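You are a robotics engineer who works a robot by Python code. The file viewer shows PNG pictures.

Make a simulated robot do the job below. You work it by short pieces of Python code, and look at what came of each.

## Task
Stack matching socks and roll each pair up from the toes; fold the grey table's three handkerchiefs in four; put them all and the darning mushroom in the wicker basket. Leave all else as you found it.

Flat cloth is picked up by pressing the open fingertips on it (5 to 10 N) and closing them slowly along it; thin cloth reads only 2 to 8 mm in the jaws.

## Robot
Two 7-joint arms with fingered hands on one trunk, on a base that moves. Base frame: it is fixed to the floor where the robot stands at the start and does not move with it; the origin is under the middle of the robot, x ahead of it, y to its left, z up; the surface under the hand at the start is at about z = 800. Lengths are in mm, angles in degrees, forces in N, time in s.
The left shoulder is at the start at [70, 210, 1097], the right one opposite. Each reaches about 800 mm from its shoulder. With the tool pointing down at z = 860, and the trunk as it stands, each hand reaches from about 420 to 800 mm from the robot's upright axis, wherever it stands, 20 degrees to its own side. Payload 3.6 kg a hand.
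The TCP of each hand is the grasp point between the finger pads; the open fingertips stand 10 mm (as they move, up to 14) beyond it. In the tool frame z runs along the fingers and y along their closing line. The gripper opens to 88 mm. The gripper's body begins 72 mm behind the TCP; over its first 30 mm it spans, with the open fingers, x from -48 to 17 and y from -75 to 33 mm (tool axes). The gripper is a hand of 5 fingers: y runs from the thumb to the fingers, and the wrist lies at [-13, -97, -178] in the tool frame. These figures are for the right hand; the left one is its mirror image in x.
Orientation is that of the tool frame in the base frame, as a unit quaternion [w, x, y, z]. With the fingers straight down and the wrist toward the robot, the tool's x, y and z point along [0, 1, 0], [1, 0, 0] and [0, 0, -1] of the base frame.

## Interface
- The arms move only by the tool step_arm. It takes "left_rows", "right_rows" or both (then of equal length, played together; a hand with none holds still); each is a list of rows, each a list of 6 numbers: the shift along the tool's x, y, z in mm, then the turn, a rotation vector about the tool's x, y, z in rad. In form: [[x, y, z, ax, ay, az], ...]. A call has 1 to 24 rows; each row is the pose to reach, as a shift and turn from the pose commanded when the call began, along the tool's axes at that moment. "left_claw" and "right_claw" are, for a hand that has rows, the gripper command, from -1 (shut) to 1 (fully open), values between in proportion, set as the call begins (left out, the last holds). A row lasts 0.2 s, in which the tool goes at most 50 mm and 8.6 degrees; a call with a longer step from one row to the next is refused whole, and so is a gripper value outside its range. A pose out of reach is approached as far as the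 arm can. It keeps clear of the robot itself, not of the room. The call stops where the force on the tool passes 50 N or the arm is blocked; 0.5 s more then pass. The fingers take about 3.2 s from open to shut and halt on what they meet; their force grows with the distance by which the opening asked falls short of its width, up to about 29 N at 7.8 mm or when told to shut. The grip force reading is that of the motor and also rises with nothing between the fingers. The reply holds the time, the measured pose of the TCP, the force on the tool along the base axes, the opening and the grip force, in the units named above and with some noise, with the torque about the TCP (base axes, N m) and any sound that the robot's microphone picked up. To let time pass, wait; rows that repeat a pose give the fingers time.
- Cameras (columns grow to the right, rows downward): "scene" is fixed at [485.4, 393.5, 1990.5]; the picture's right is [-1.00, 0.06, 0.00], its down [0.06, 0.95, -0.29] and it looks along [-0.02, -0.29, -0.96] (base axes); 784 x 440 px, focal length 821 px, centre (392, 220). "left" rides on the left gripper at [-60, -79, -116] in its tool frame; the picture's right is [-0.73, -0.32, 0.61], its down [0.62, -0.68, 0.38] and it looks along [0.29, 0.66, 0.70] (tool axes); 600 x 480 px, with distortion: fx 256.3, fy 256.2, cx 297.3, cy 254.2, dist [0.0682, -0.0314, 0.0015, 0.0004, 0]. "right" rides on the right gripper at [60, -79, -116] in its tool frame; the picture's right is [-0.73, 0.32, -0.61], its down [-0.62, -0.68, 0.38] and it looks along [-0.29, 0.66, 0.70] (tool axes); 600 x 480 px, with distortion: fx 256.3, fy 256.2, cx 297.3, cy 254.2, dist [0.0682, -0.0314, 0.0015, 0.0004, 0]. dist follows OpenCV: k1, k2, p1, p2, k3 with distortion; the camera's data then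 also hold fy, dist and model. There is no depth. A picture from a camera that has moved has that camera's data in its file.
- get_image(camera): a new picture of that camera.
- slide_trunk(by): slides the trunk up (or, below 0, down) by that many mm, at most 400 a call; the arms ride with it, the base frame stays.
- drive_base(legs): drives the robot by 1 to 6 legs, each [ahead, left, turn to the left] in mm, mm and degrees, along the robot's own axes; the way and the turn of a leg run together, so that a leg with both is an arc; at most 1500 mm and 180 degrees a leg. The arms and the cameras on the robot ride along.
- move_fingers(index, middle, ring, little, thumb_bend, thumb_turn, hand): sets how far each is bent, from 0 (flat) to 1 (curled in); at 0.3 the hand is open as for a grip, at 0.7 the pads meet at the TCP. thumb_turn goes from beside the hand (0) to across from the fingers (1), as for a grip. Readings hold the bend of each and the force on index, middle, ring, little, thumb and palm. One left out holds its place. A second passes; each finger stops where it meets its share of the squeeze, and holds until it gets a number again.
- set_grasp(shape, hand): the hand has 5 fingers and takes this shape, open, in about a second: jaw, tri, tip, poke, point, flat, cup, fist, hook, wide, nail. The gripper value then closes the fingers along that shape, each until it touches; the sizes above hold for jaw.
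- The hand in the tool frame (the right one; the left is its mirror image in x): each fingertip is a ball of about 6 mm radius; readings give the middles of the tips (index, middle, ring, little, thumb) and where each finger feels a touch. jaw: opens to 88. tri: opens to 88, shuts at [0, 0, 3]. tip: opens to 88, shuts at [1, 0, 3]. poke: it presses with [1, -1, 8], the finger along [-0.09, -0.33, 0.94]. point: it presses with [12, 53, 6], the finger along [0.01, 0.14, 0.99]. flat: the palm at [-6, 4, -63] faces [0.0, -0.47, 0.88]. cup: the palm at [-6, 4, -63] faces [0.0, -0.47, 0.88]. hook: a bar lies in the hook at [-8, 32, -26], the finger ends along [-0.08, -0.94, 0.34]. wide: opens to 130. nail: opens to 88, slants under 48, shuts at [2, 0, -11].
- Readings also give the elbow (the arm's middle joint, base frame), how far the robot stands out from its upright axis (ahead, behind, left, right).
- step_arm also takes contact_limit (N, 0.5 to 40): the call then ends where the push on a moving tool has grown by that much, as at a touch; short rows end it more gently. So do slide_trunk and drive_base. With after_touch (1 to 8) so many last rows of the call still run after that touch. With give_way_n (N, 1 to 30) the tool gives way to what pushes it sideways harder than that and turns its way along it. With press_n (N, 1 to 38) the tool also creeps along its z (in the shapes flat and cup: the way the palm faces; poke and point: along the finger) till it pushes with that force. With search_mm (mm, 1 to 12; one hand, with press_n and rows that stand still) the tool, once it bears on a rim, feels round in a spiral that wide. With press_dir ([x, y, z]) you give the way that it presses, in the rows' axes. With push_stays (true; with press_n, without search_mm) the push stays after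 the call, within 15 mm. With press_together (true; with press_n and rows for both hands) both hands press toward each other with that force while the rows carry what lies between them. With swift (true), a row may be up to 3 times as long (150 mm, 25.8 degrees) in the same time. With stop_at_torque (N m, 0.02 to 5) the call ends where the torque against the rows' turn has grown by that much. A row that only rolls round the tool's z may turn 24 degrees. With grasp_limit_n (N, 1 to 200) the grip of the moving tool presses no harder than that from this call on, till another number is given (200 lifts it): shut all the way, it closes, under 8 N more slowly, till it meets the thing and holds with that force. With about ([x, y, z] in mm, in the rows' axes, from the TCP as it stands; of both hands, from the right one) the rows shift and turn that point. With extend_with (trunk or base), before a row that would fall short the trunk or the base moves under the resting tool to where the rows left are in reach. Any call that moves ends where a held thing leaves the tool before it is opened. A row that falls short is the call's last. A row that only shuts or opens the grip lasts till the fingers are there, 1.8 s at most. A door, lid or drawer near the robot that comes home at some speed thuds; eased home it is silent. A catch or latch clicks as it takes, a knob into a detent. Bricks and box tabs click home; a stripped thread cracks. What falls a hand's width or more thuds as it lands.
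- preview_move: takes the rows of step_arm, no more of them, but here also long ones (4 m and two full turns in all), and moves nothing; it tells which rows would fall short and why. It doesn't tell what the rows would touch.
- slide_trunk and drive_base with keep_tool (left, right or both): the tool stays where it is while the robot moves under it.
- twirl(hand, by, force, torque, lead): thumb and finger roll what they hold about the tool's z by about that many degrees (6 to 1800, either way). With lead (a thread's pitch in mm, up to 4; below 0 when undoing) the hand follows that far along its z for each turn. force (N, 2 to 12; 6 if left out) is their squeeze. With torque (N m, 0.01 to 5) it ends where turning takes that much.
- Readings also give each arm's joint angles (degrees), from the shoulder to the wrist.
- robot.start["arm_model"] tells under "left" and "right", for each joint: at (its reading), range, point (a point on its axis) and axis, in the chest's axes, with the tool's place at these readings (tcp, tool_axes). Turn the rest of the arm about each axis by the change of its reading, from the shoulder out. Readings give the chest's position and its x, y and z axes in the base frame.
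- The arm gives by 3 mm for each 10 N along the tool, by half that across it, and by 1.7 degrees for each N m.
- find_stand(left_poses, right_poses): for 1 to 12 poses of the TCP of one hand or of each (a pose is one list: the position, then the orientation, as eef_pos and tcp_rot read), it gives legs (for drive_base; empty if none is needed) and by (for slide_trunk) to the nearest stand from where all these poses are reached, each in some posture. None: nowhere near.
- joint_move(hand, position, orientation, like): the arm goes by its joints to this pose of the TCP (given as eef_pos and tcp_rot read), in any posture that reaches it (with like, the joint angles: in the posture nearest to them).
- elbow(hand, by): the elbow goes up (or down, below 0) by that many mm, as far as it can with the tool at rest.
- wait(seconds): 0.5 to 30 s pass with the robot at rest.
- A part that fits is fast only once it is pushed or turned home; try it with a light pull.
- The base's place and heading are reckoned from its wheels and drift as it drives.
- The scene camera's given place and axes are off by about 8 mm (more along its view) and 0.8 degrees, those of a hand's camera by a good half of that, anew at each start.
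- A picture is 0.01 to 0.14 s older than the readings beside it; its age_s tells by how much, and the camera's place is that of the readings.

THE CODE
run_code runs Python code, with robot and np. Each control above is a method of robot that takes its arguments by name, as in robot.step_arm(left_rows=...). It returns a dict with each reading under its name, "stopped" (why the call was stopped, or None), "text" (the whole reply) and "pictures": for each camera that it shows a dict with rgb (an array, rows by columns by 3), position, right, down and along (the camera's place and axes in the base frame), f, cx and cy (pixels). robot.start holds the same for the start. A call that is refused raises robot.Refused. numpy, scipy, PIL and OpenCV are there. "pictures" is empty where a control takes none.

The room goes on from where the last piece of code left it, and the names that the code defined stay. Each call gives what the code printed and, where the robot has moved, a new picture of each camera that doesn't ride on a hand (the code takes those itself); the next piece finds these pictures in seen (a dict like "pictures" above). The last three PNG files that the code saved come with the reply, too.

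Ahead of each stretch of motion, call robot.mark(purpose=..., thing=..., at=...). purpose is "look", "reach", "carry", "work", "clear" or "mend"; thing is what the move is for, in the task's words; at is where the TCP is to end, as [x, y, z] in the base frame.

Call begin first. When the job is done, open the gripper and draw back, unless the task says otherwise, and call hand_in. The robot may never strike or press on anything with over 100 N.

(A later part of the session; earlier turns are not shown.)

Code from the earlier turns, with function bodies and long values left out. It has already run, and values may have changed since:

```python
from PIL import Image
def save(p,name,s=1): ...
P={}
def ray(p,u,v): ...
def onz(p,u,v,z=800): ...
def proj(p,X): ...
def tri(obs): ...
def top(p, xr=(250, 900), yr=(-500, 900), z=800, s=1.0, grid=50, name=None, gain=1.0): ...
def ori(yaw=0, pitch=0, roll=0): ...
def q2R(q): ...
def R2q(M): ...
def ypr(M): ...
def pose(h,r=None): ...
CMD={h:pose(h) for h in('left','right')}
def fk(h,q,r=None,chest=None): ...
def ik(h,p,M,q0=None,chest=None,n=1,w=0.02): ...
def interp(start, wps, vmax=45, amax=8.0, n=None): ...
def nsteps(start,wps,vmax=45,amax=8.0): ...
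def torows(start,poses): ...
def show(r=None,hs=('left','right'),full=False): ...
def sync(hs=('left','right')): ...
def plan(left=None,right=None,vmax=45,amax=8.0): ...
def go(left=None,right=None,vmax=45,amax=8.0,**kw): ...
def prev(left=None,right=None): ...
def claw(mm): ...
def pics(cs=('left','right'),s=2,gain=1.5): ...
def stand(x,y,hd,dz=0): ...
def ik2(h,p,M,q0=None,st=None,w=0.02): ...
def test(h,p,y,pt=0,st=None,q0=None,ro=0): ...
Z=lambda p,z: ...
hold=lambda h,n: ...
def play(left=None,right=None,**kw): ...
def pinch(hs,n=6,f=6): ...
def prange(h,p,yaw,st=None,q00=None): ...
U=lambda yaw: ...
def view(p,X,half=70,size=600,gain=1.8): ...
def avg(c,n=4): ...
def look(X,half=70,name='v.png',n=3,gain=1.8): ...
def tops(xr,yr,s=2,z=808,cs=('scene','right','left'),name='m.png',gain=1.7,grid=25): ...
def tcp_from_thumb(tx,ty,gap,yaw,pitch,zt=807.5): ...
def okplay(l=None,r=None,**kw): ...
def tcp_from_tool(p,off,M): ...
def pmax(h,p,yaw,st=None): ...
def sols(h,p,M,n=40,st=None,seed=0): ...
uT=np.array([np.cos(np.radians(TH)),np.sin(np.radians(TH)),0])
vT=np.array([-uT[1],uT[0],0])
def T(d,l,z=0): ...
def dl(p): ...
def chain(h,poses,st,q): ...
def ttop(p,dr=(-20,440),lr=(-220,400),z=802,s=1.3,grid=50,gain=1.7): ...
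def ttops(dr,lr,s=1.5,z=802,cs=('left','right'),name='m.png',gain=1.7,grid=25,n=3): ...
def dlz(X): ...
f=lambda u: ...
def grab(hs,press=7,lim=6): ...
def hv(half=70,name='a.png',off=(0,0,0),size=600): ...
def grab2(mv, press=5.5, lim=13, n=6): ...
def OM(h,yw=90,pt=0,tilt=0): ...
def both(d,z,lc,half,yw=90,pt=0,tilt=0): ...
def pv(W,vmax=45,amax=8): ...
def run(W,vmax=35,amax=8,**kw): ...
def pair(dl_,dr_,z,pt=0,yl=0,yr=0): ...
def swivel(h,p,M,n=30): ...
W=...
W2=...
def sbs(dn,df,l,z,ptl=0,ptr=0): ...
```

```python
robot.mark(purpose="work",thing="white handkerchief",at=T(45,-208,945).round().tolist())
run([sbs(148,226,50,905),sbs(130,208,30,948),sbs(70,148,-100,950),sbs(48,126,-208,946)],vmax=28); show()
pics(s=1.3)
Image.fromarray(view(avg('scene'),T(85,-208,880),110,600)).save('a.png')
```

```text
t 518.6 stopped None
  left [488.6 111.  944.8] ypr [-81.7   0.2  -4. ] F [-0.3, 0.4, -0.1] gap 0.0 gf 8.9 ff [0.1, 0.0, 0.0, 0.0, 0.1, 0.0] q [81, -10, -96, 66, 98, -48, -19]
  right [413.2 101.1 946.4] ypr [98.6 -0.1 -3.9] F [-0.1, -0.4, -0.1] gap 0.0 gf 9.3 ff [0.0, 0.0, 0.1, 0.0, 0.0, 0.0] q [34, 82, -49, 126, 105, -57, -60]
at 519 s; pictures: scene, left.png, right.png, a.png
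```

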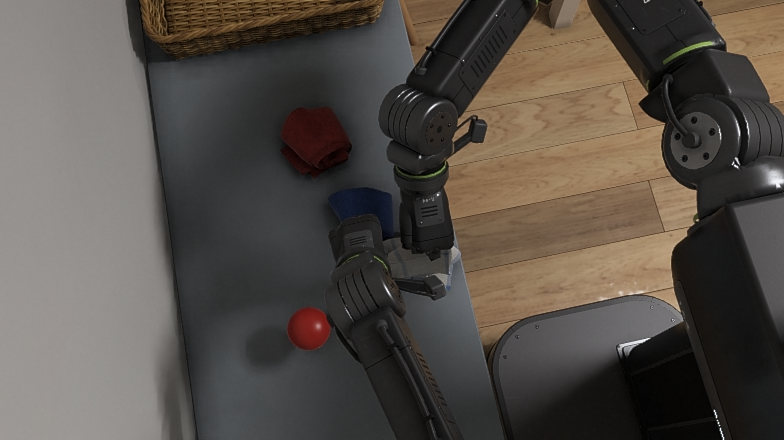

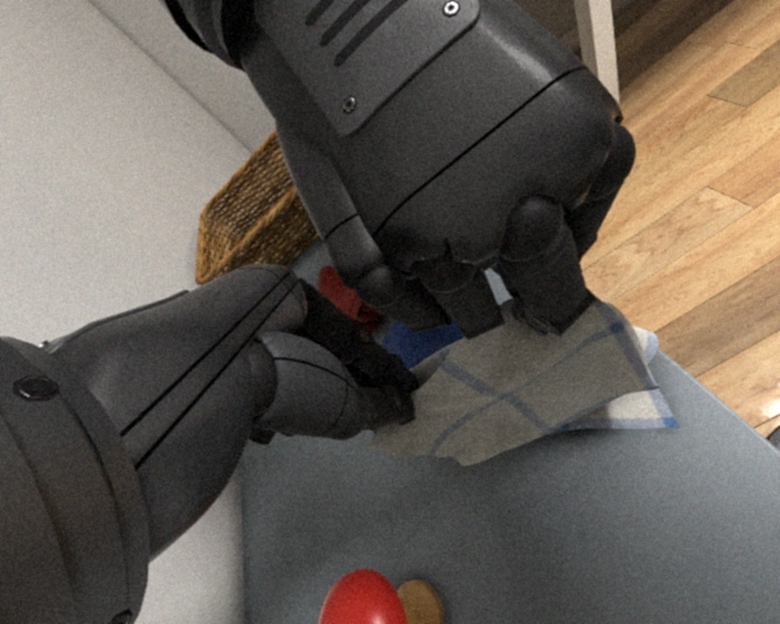

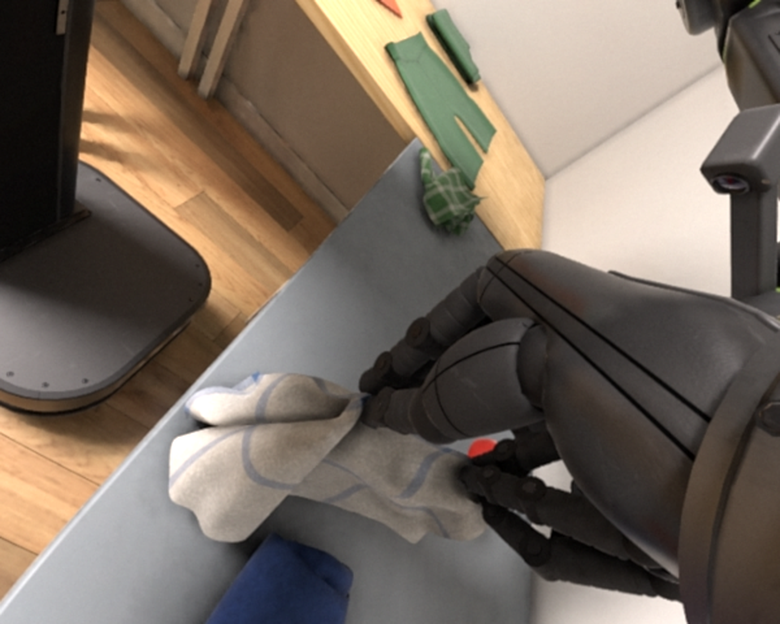

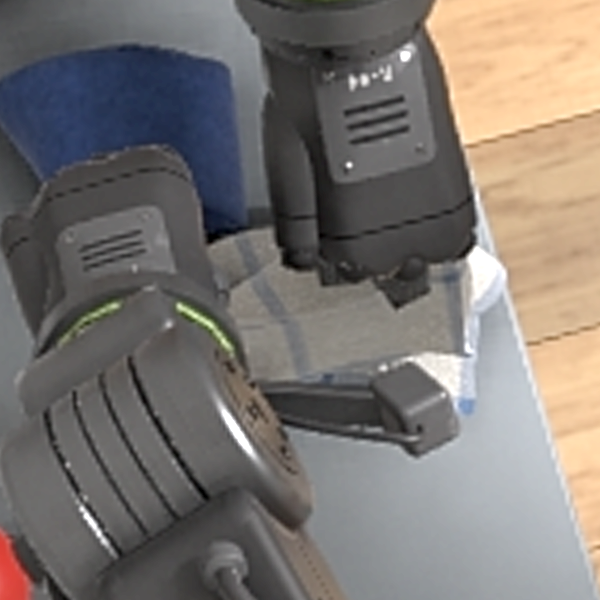

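```python
def vpix(p,X,half,size,u,v):
    o=np.array(p['position']); a=np.array(X,float)-o; a/=np.linalg.norm(a)
    r=np.cross(a,[0,0,1.]); r/=np.linalg.norm(r); dn=np.cross(a,r)
    Y=np.array(X,float)+(u/(size-1)*2-1)*half*r+(v/(size-1)*2-1)*half*dn
    return proj(p,Y[None])[0]
S=P['scene']; uv=vpix(S,T(85,-208,880),110,600,468,408)
X,e=tri([(P['left'],672/1.3,422/1.3),(S,*uv)]); print('corner',dlz(X),e)
X,e=tri([(P['left'],672/1.3,422/1.3),(P['right'],255/1.3,374/1.3)]); print('corner',dlz(X),e)
Image.fromarray(np.hstack([view(avg('left'),T(60,-208,880),100,800,gain=2.2),view(avg('right'),T(60,-208,880),100,800,gain=1.5)])).save('a.png')
```

```text
corner [  27.3 -169.2  809.4] [3.1, 3.1]
corner [  22.3 -172.1  802.3] [2.4, 2.4]
at 519 s; pictures: a.png
```

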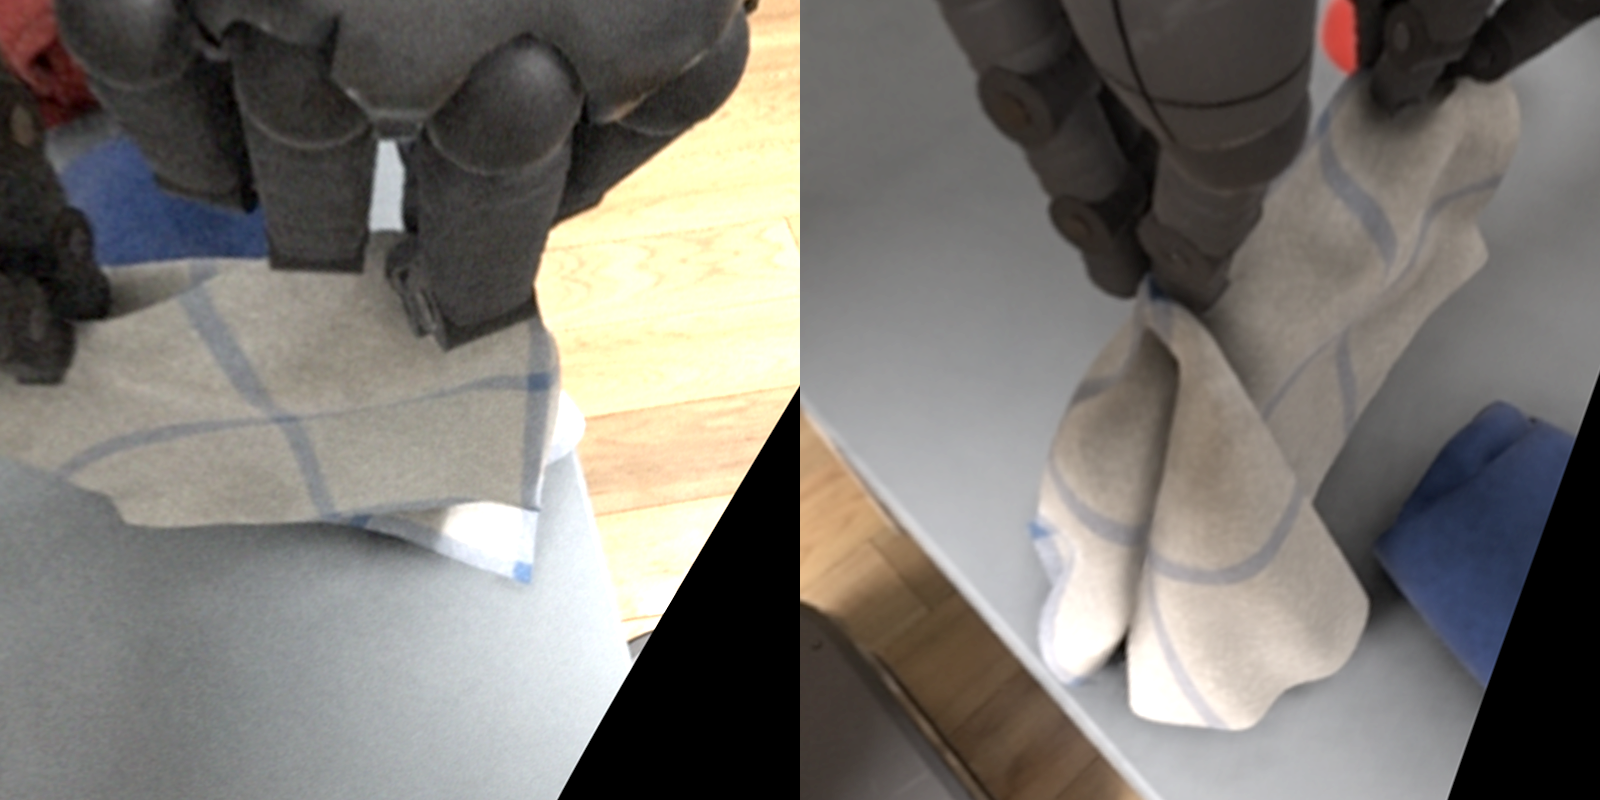

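```python
robot.mark(purpose="mend",thing="white handkerchief",at=T(186,108,818).round().tolist())
W=[sbs(50,128,-150,992),sbs(52,130,-25,992),sbs(100,178,-15,962),sbs(152,230,-5,930),sbs(172,250,50,875),sbs(184,262,108,820)]
print(pv(W))
run(W,vmax=24); show()
pics(s=1.3); ttops((0,330),(-140,240),2.0,n=0)
```

```text
['every row is in reach']
t 524.8 stopped None
  left [578.8 445.9 820.3] ypr [-81.6   0.1  -4. ] F [-0.8, -0.2, -0.5] gap 0.0 gf 9.1 ff [0.0, 0.1, 0.0, 0.0, 0.0, 0.1] q [64, 19, -82, 49, 110, -62, -74]
  right [502.4 433.6 820.1] ypr [98.1  0.  -3.8] F [0.0, 0.1, 0.3] gap 0.0 gf 8.9 ff [0.0, 0.1, 0.0, 0.0, 0.1, 0.0] q [51, 14, -71, 76, 72, -55, -41]
at 525 s; pictures: scene, left.png, right.png, m.png
```

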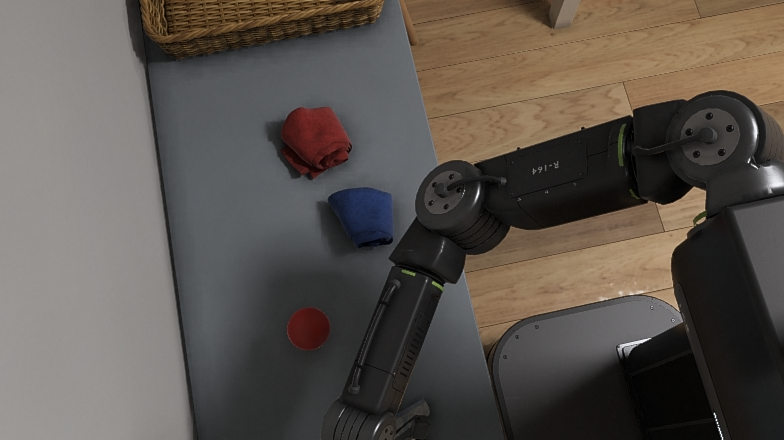

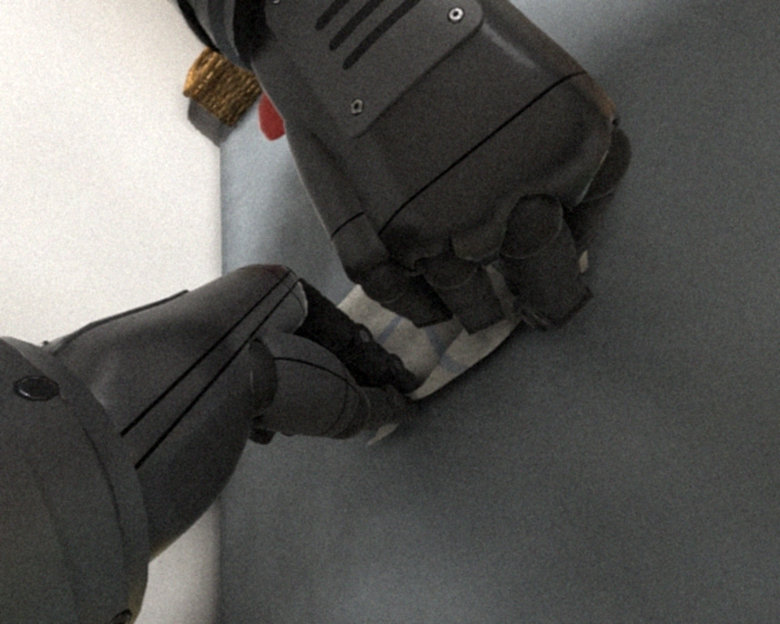

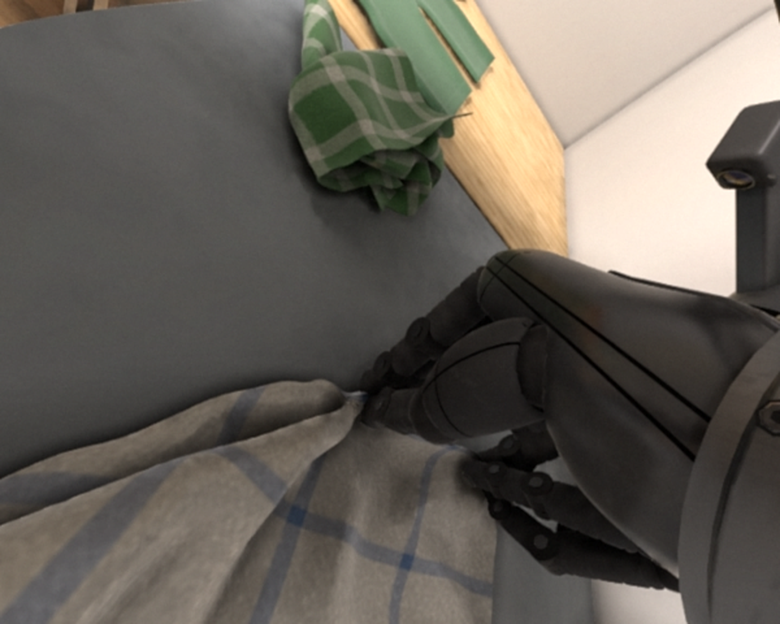

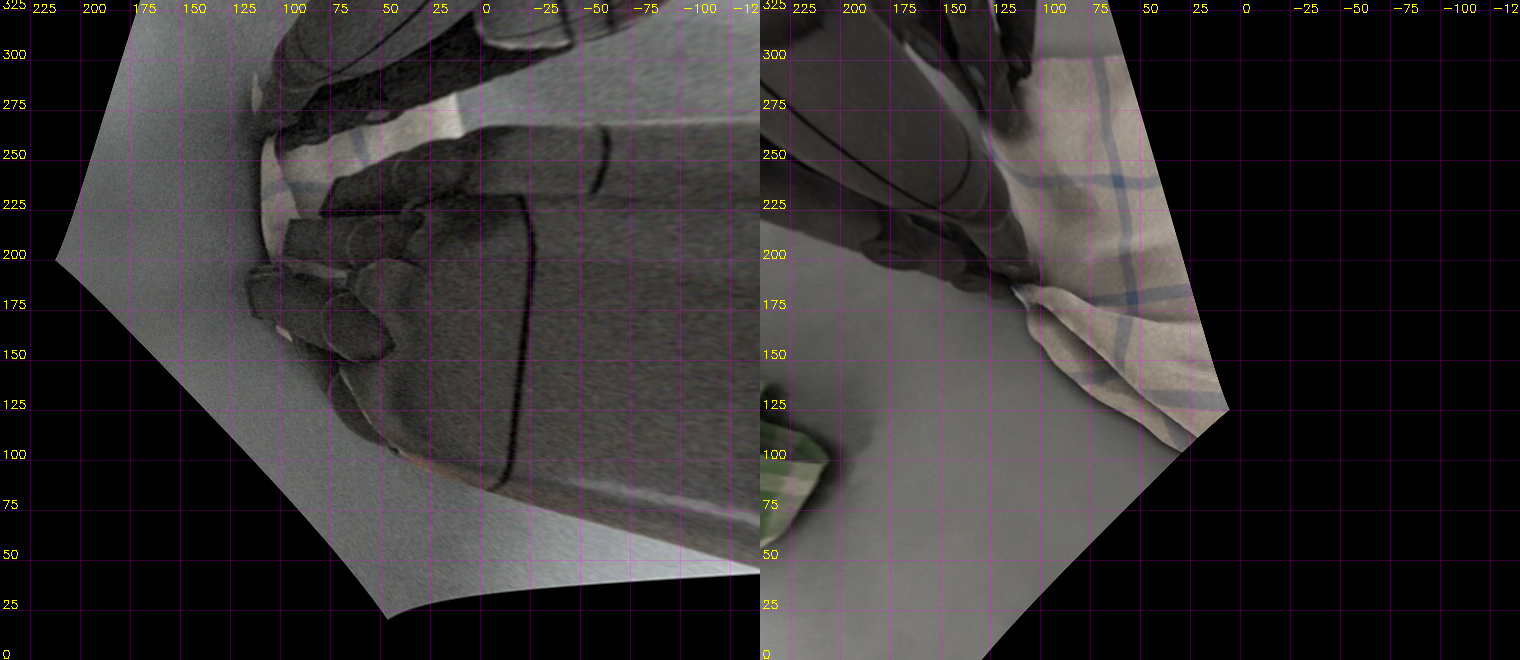

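```python
robot.mark(purpose="mend",thing="white handkerchief",at=T(120,-10,905).round().tolist())
p,M=CMD['right']
r=interp(CMD['right'],[(p+[0,0,3],M),(p+[0,0,10]-uT*2,M),(T(168,95,860),OM('right',88,-3,-4)),(T(125,-15,905),OM('right',45,-8,0))],n=[2,2,3,6])
okplay(None,r,rc=claw(24)); show()
pics(s=1.3); ttops((0,330),(-140,240),2.0,n=3,z=806)
```

```text
t 528.1 stopped None
  left [579.  445.4 820. ] ypr [-81.6   0.1  -4. ] F [0.1, 0.0, -0.3] gap 0.0 gf 9.0 ff [0.1, 0.1, 0.1, 0.0, 0.1, 0.0] q [64, 19, -82, 48, 110, -62, -74]
  right [461.  303.1 904.6] ypr [53.4 -8.2 -0.1] F [-0.1, -0.1, -0.6] gap 24.3 gf 0.1 ff [0.1, 0.1, 0.1, 0.0, 0.1, 0.0] q [34, 43, -57, 125, 35, -60, 25]
at 528 s; pictures: scene, left.png, right.png, m.png
```

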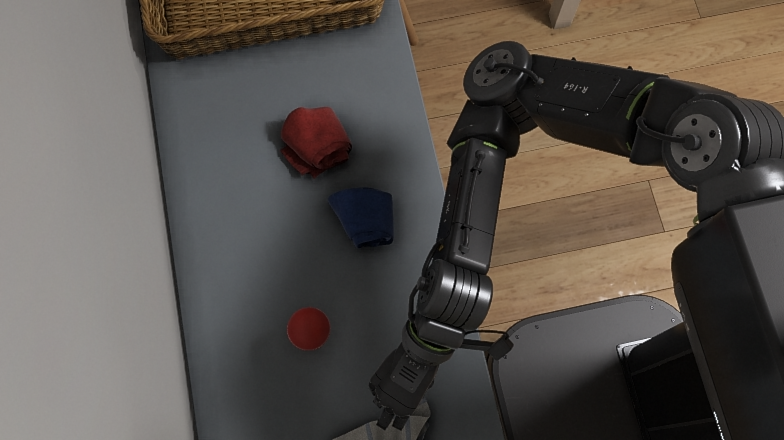

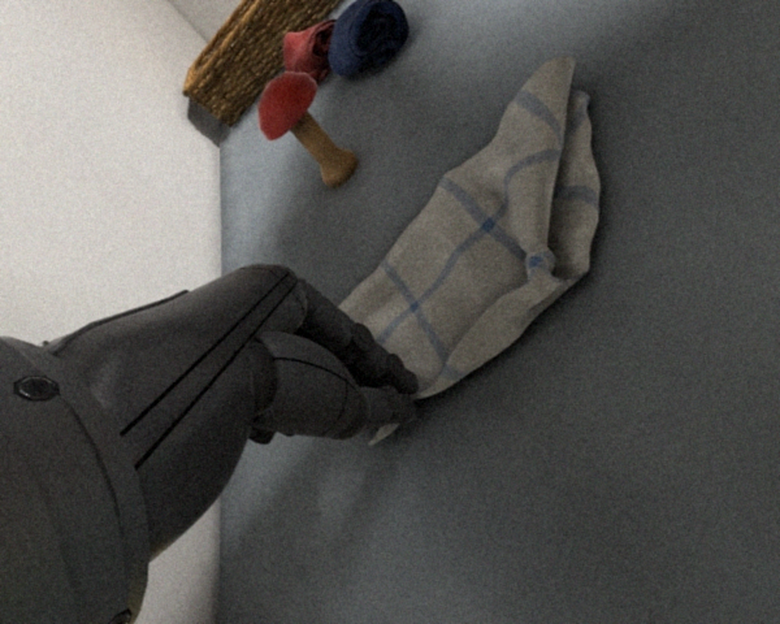

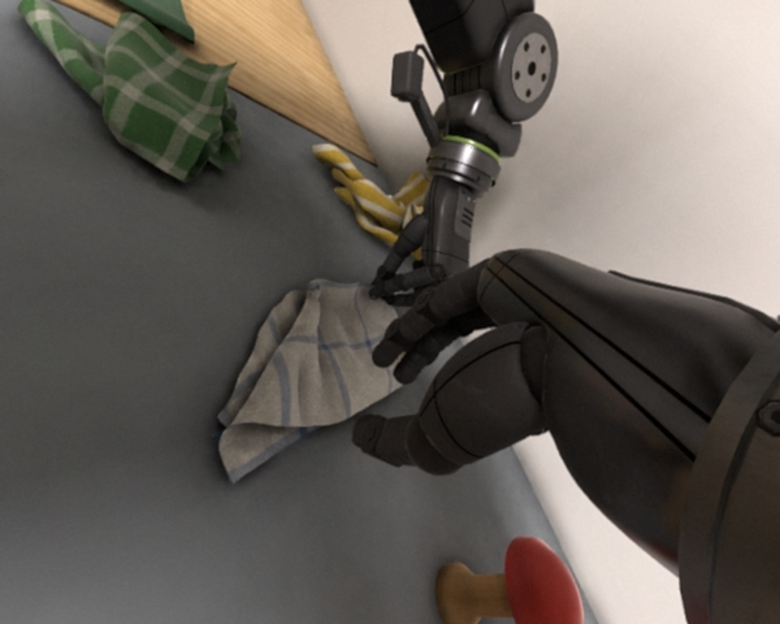

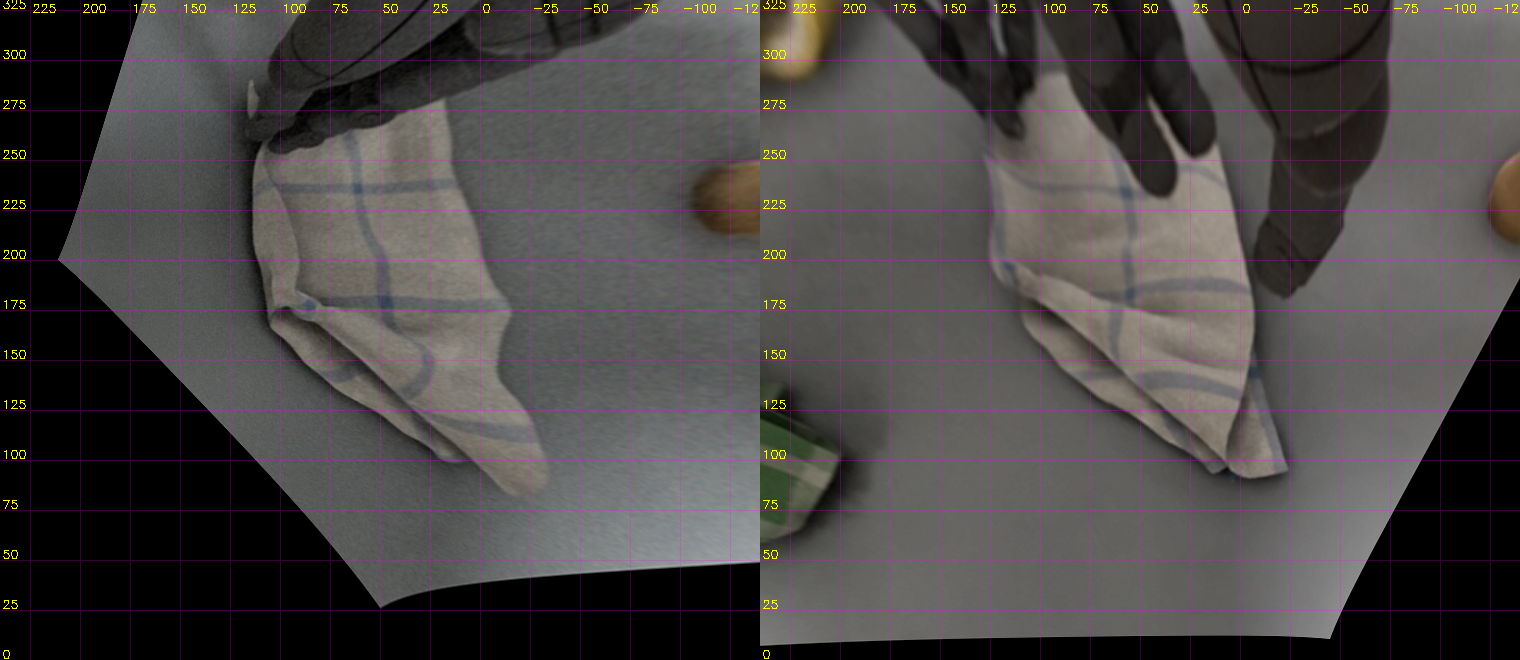

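```python
X=T(110,5,812)
Image.fromarray(np.hstack([view(avg('left',6),X,55,520,gain=2.6),view(avg('right',6),X,55,520,gain=2.4),view(avg('scene',6),X,55,520,gain=2.8)])).save('a.png')
```

```text
at 528 s; pictures: a.png
```

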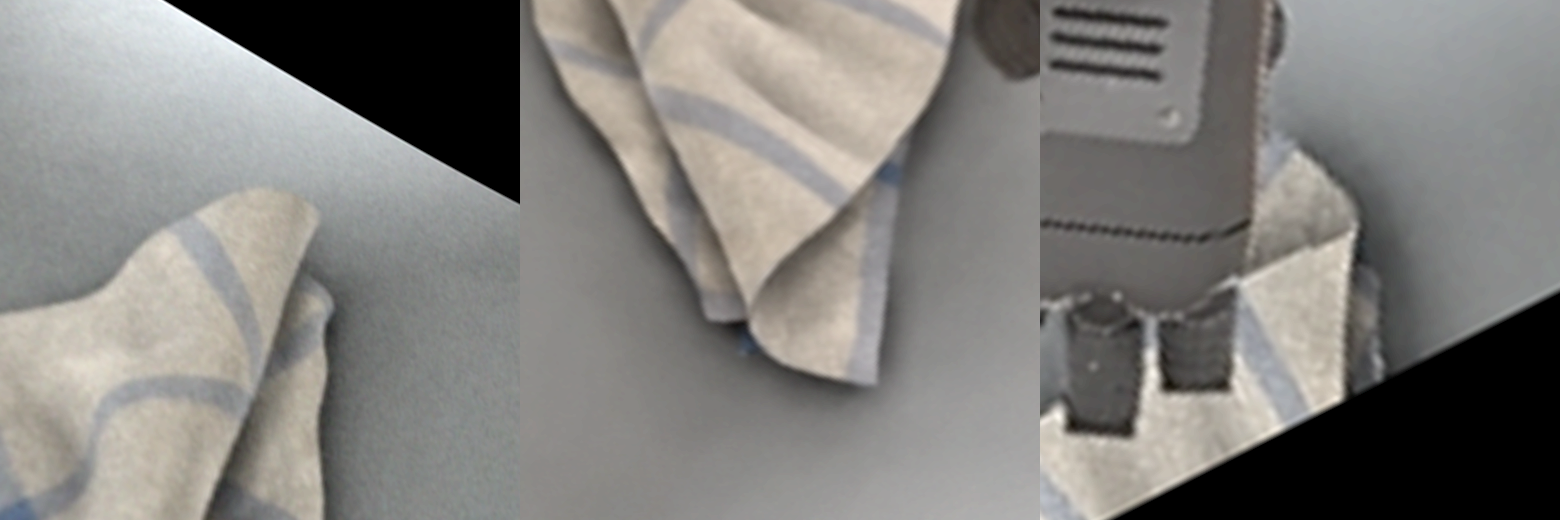

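```python
robot.mark(purpose="mend",thing="white handkerchief",at=T(270,60,870).round().tolist())
p,M=CMD['left']
l=interp(CMD['left'],[(p+[0,0,3],M),(p+[0,0,11]+vT*2,M),(T(260,112,862),OM('left',85,0,0)),(T(265,70,875),OM('left',80,0,0))],n=[2,2,3,3])
r=interp(CMD['right'],[(T(215,-45,915),OM('right',65,-8,0))],n=[10])
okplay(l,r,lc=claw(24)); show()
X=T(280,15,810)
Image.fromarray(np.hstack([view(avg('left',5),X,60,700,gain=2.4),view(avg('right',5),X,60,700,gain=2.0)])).save('a.png')
ttops((150,340),(-60,160),3.2,n=0,z=806)
```

```text
t 531.4 stopped None
  left [586.2 408.5 874.3] ypr [-71.5   0.2   0. ] F [0.0, 0.1, 0.2] gap 25.1 gf 0.1 ff [0.0, 0.1, 0.0, 0.0, 0.1, 0.1] q [70, 25, -87, 68, 102, -50, -47]
  right [554.4 287.1 914.5] ypr [73.5 -7.9  0.3] F [-0.1, -0.4, -0.2] gap 24.3 gf 0.1 ff [0.0, 0.1, 0.0, 0.1, 0.1, 0.1] q [49, 41, -58, 99, 76, -53, -22]
at 531 s; pictures: scene, a.png, m.png
```

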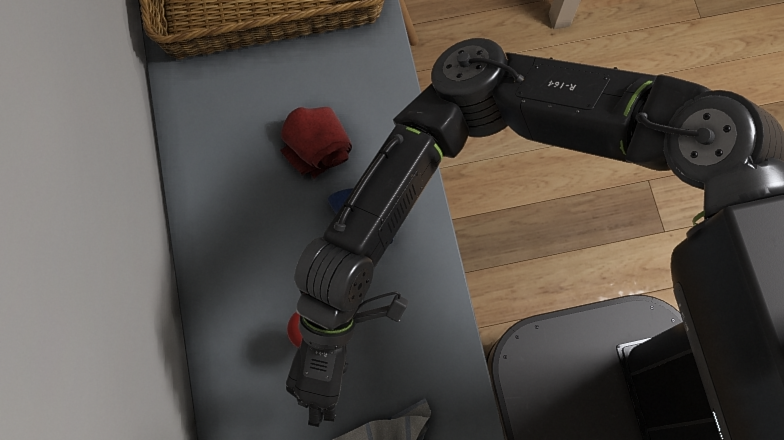

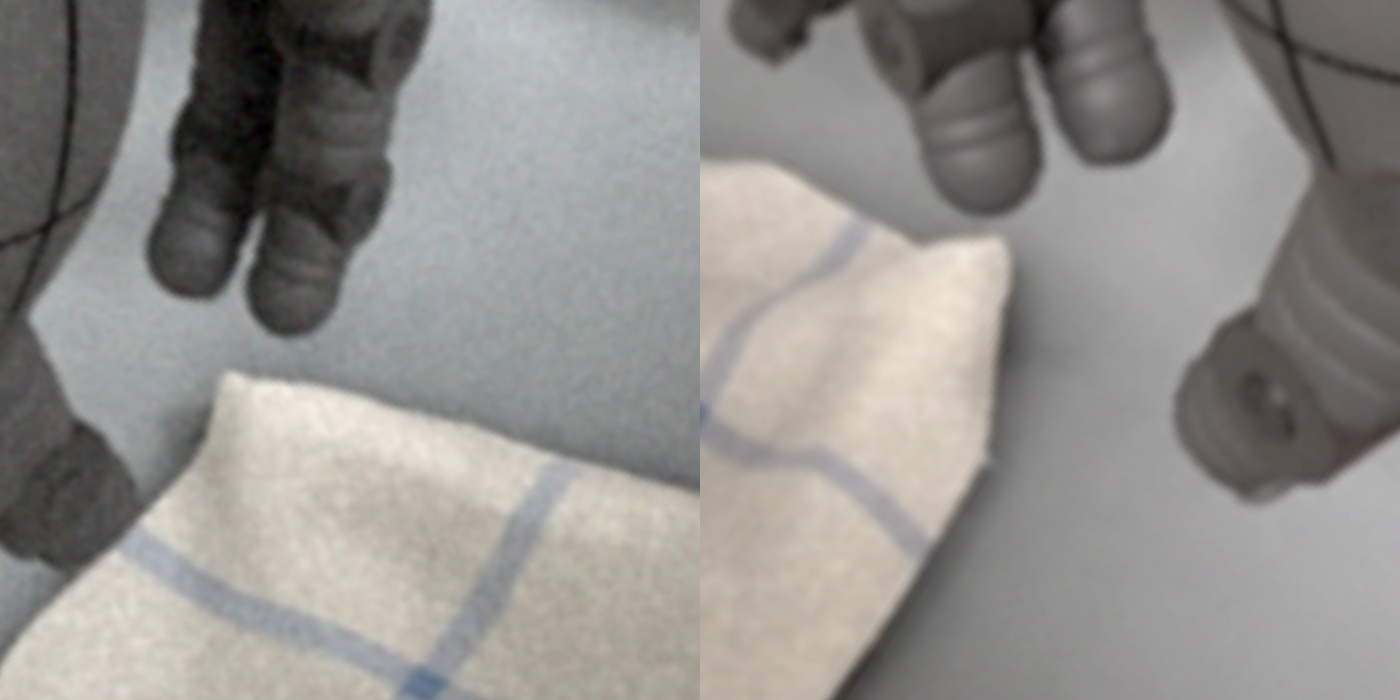

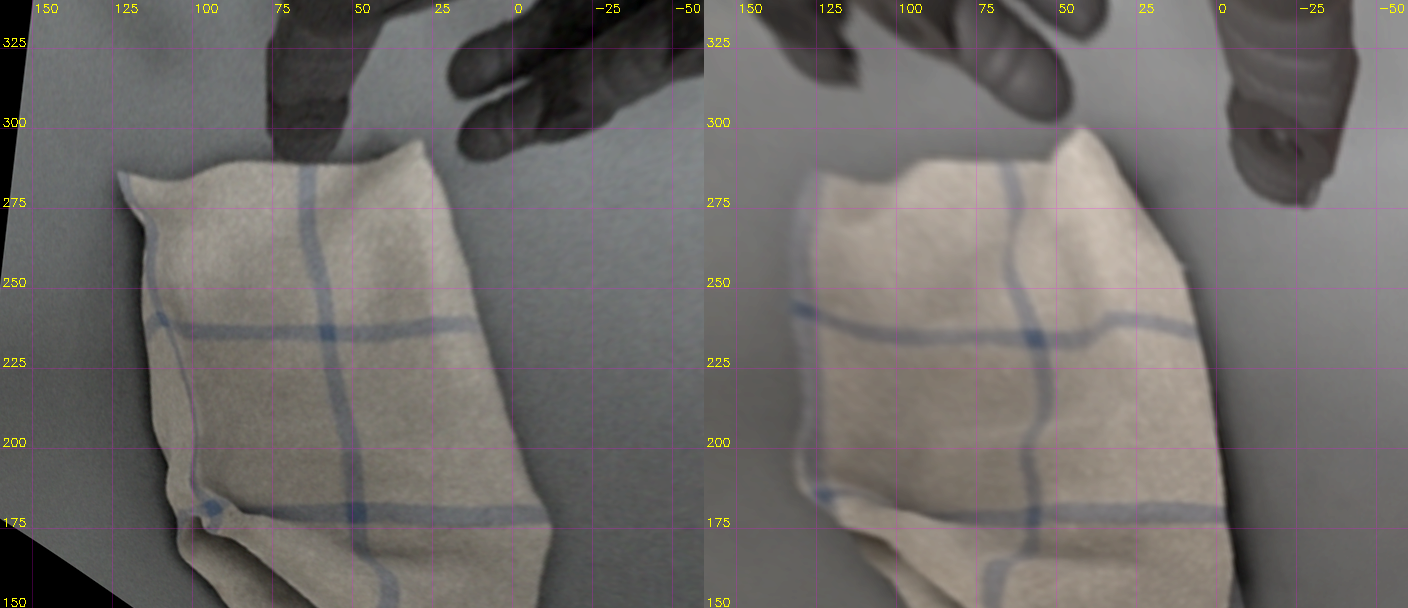

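```python
X=T(280,15,810)
Q,e=tri([(P['left'],*vpix(P['left'],X,60,700,232,373)),(P['right'],*vpix(P['right'],X,60,700,297,238))]); print(dlz(Q),e)
g=T(276,34,812.5); M=OM('left',80)
robot.mark(purpose="mend",thing="white handkerchief",at=g.round().tolist())
l=interp(CMD['left'],[(Z(g,845),M),(g,M)],vmax=14)
r=interp(CMD['right'],[(T(205,-75,915),OM('right',65,-8,0))],n=[5])
okplay(l,r,lc=claw(28))
play(hold('left',6),None,lc=-1,grasp_limit_n=9); show(hs=('left',),full=True)
l=interp(CMD['left'],[(T(275,40,835),M),(T(272,60,865),M)],vmax=12)
okplay(l,None); show(hs=('left',),full=True)
X=T(270,40,830)
Image.fromarray(np.hstack([view(avg('left',3),X,70,700,gain=2.4),view(avg('right',3),X,70,700,gain=2.0)])).save('a.png')
```

```text
[289.9  34.7 817.1] [0.6, 0.6]
t 537.3 stopped None
  left [603.7 372.6 812.9] ypr [-71.5  -0.4   0.1] F [-0.2, 0.1, 1.4] gap 0.0 gf 8.8 ff [0.1, 0.0, 0.1, 0.0, 0.0, 0.1] q [65, 12, -87, 50, 105, -47, -58]
    tips [[-7.9, 4.1, 4.1], [6.8, 3.4, 5.1], [21.7, -4.4, -53.6], [30.7, -4.8, -59.6], [0.4, -6.6, 4.4]] bend [0.66, 0.7, 1.0, 1.0, 0.22, 1.0] elbow [330.0, 587.0, 1087.0]
t 539.1 stopped None
  left [595.1 400.  864.9] ypr [-72.1   0.1   0.2] F [-0.5, -0.2, -0.6] gap 0.0 gf 9.1 ff [0.1, 0.0, 0.0, 0.0, 0.0, 0.0] q [69, 21, -86, 63, 102, -50, -50]
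    tips [[-7.1, 1.5, 3.3], [6.8, 3.4, 5.1], [21.3, -4.1, -55.0], [31.5, -3.6, -58.8], [0.4, -6.6, 4.4]] bend [0.69, 0.7, 1.0, 1.0, 0.22, 1.0] elbow [324.0, 633.0, 1113.0]
at 539 s; pictures: scene, a.png
```

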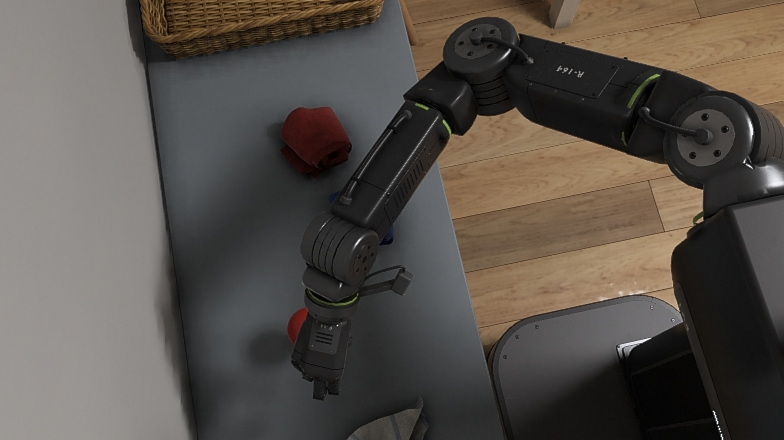

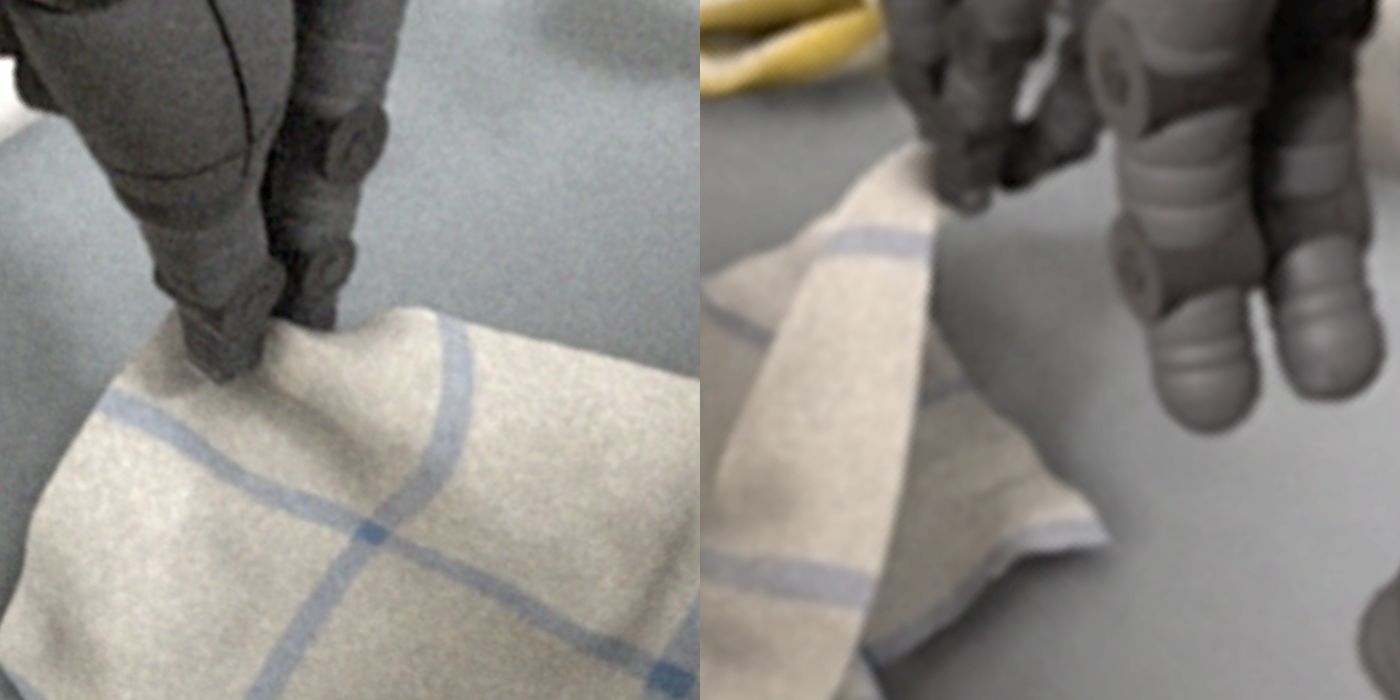

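```python
robot.mark(purpose="mend",thing="white handkerchief",at=T(245,22,855).round().tolist())
run([((T(262,110,895),OM('left',80)),(T(225,-30,900),OM('right',75,-4))),((T(245,165,890),OM('left',85)),(T(243,15,858),OM('right',80,0)))],vmax=20,rc=claw(22)); show()
ttops((150,340),(-60,160),3.2,n=3,z=804); pics(s=1.2)
```

```text
t 541.7 stopped None
  left [553.  499.2 890.3] ypr [-76.4  -0.2  -0.5] F [0.2, -0.2, -0.3] gap 0.0 gf 9.3 ff [0.0, 0.0, 0.0, 0.0, 0.0, 0.0] q [69, 38, -83, 76, 108, -58, -60]
  right [574.1 350.  857.6] ypr [88.1  0.3 -0. ] F [-0.2, -0.3, 0.4] gap 21.3 gf 0.1 ff [0.0, 0.0, 0.0, 0.0, 0.1, 0.0] q [55, 22, -64, 73, 80, -61, -42]
at 542 s; pictures: scene, m.png, left.png, right.png
```

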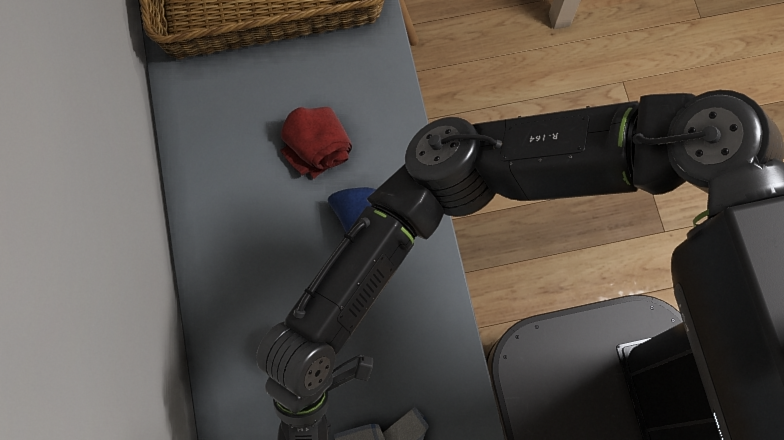

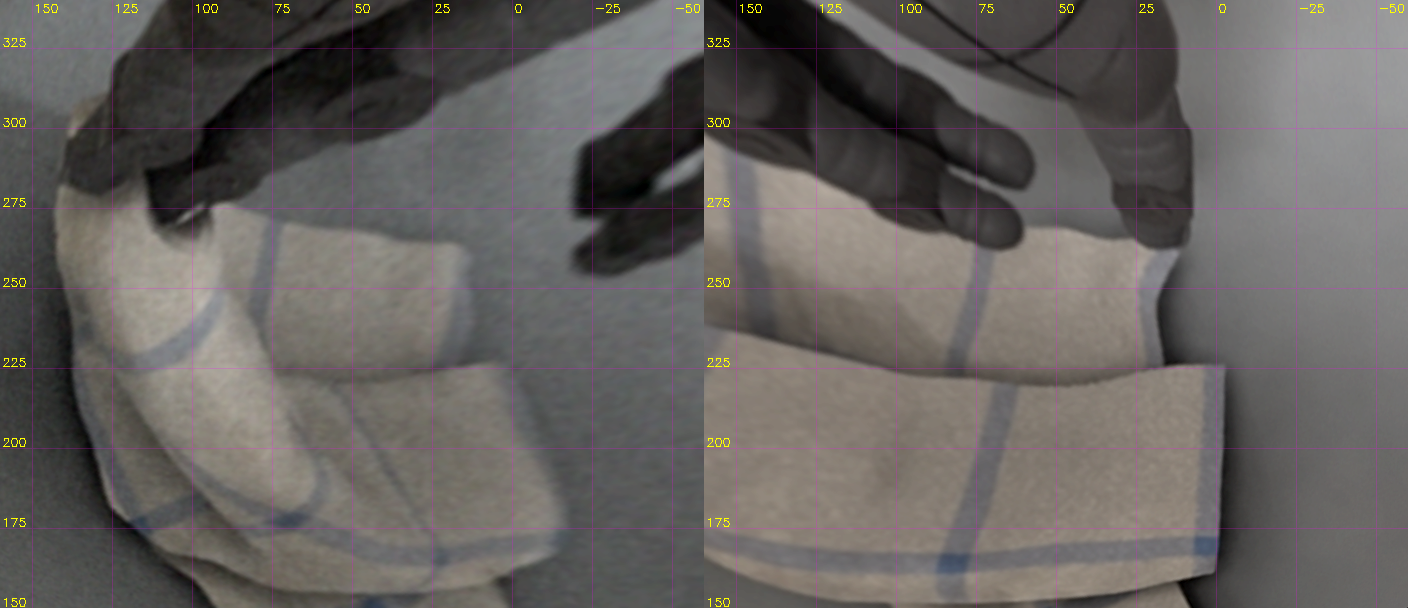

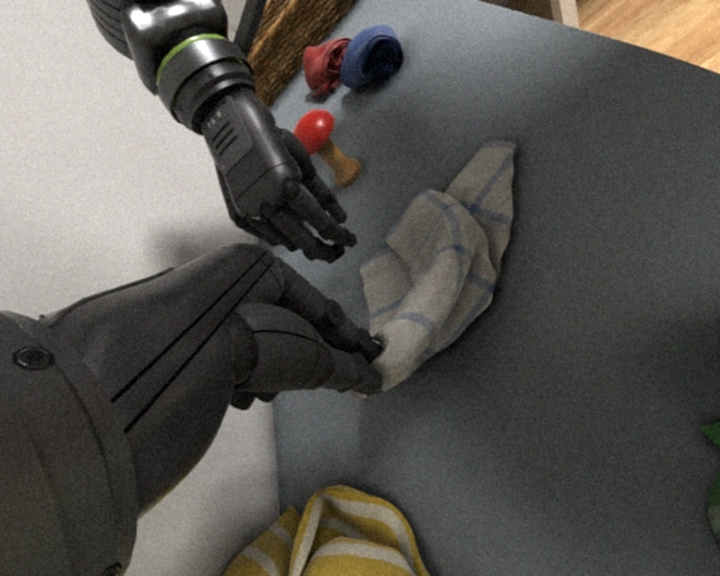

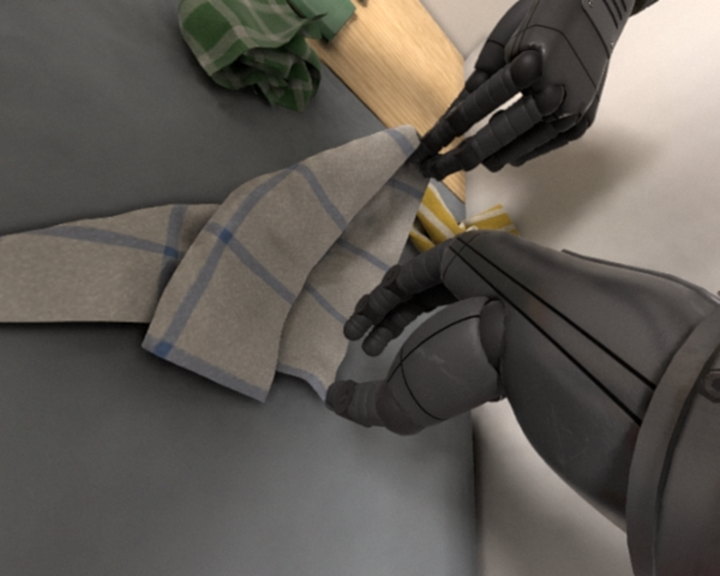

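```python
g=T(253,37,811.5); M=OM('right',83)
robot.mark(purpose="mend",thing="white handkerchief",at=g.round().tolist())
r=interp(CMD['right'],[(Z(g,828),M),(g,M)],vmax=16)
okplay(None,r)
grab2({'right':(0,0,0)},press=5,lim=10,n=2); show(hs=('right',),full=True)
run([((T(245,168,893),OM('left',88)),(T(252,30,835),OM('right',85))),((T(240,165,900),OM('left',90)),(T(245,0,885),OM('right',90)))],vmax=14,grasp_limit_n=9); show(full=True)
hv(70,off=(0,0,-20))
```

```text
[('right', 810.7, 4.3)]
t 546.9 stopped None
  right [579.9 373.8 811.4] ypr [91.5  0.  -0.1] F [-0.2, -0.7, 4.7] gap 0.0 gf 10.3 ff [0.0, 0.1, 0.1, 0.0, 0.1, 0.1] q [53, 14, -64, 58, 82, -58, -55]
    tips [[8.0, -0.1, 3.1], [-6.5, 2.8, 4.1], [-20.8, -4.0, -53.6], [-31.3, -5.2, -58.7], [-0.1, -5.4, 4.4]] bend [0.7, 0.7, 1.0, 1.0, 0.7, 1.0] elbow [379.0, 82.0, 1043.0]
t 548.8 stopped None
  left [548.3 497.7 899.7] ypr [-81.6  -0.1  -0. ] F [0.4, -0.8, -0.6] gap 0.0 gf 9.4 ff [0.0, 0.0, 0.0, 0.1, 0.0, 0.0] q [70, 38, -82, 76, 109, -61, -64]
    tips [[-7.1, 1.5, 3.3], [6.8, 3.4, 5.1], [21.3, -4.1, -55.0], [31.5, -3.6, -58.8], [0.4, -6.6, 4.4]] bend [0.69, 0.7, 1.0, 1.0, 0.22, 1.0] elbow [278.0, 709.0, 1129.0]
  right [577.3 335.5 885.1] ypr [98.4 -0.1  0.2] F [-0.3, 1.3, -0.2] gap 0.0 gf 9.1 ff [0.0, 0.0, 0.0, 0.1, 0.0, 0.1] q [57, 22, -61, 71, 86, -70, -55]
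    tips [[6.9, 1.2, 3.5], [-6.5, 2.8, 4.1], [-20.4, -4.0, -54.9], [-31.3, -5.2, -58.7], [-1.0, -5.4, 3.6]] bend [0.7, 0.7, 1.0, 1.0, 0.7, 1.0] elbow [389.0, 39.0, 1067.0]
at 549 s; pictures: scene, a.png
```

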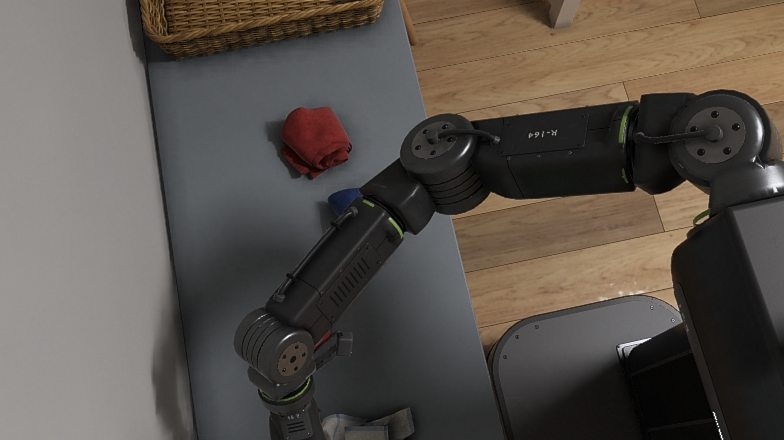

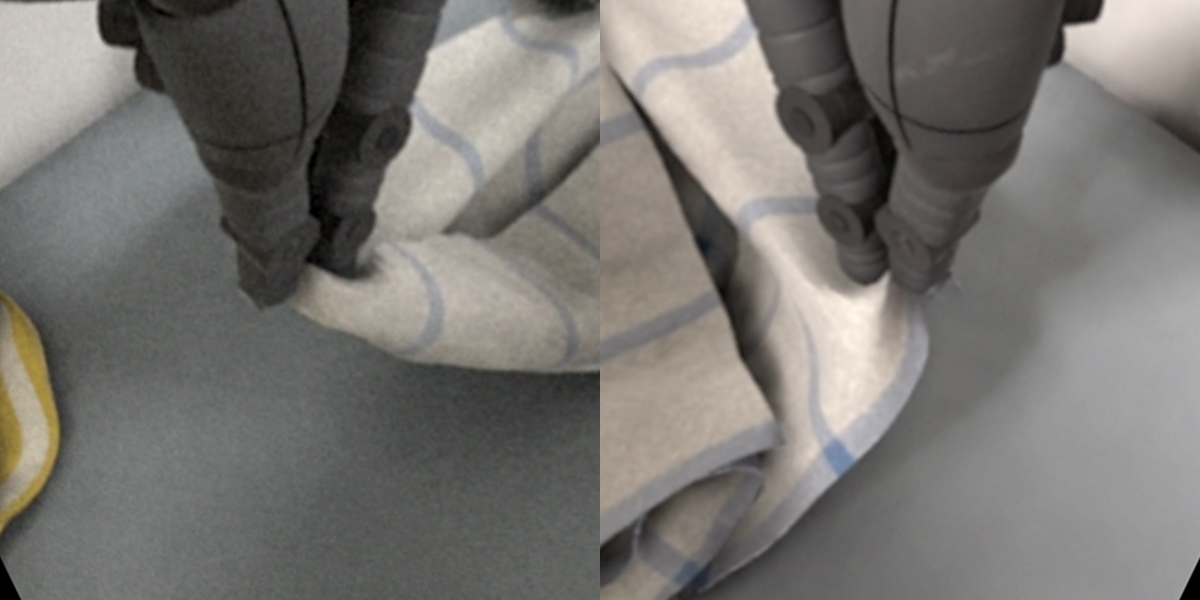

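```python
robot.mark(purpose="work",thing="white handkerchief",at=T(35,-30,1060).round().tolist())
W=[both(225,950,75,83,90,-6),both(190,1030,65,84,90,-14),both(130,1064,58,85,90,-18),both(35,1064,55,85,90,-18)]
print(pv(W))
run(W,vmax=32)
show(); pics(s=1.3)
```

```text
['every row is in reach']
t 552.0 stopped None
  left [ 348.4  442.7 1063.1] ypr [-81.4 -17.7   0.4] F [0.5, 0.8, -1.2] gap 0.0 gf 9.5 ff [0.0, 0.0, 0.0, 0.0, 0.1, 0.0] q [72, 71, -72, 134, 117, -47, -40]
  right [ 373.1  274.6 1063.7] ypr [ 98.7 -17.9  -0.4] F [0.3, -0.5, -0.5] gap 0.0 gf 9.3 ff [0.0, 0.1, 0.0, 0.1, 0.0, 0.0] q [49, 58, -46, 135, 101, -59, -25]
at 553 s; pictures: scene, left.png, right.png
```

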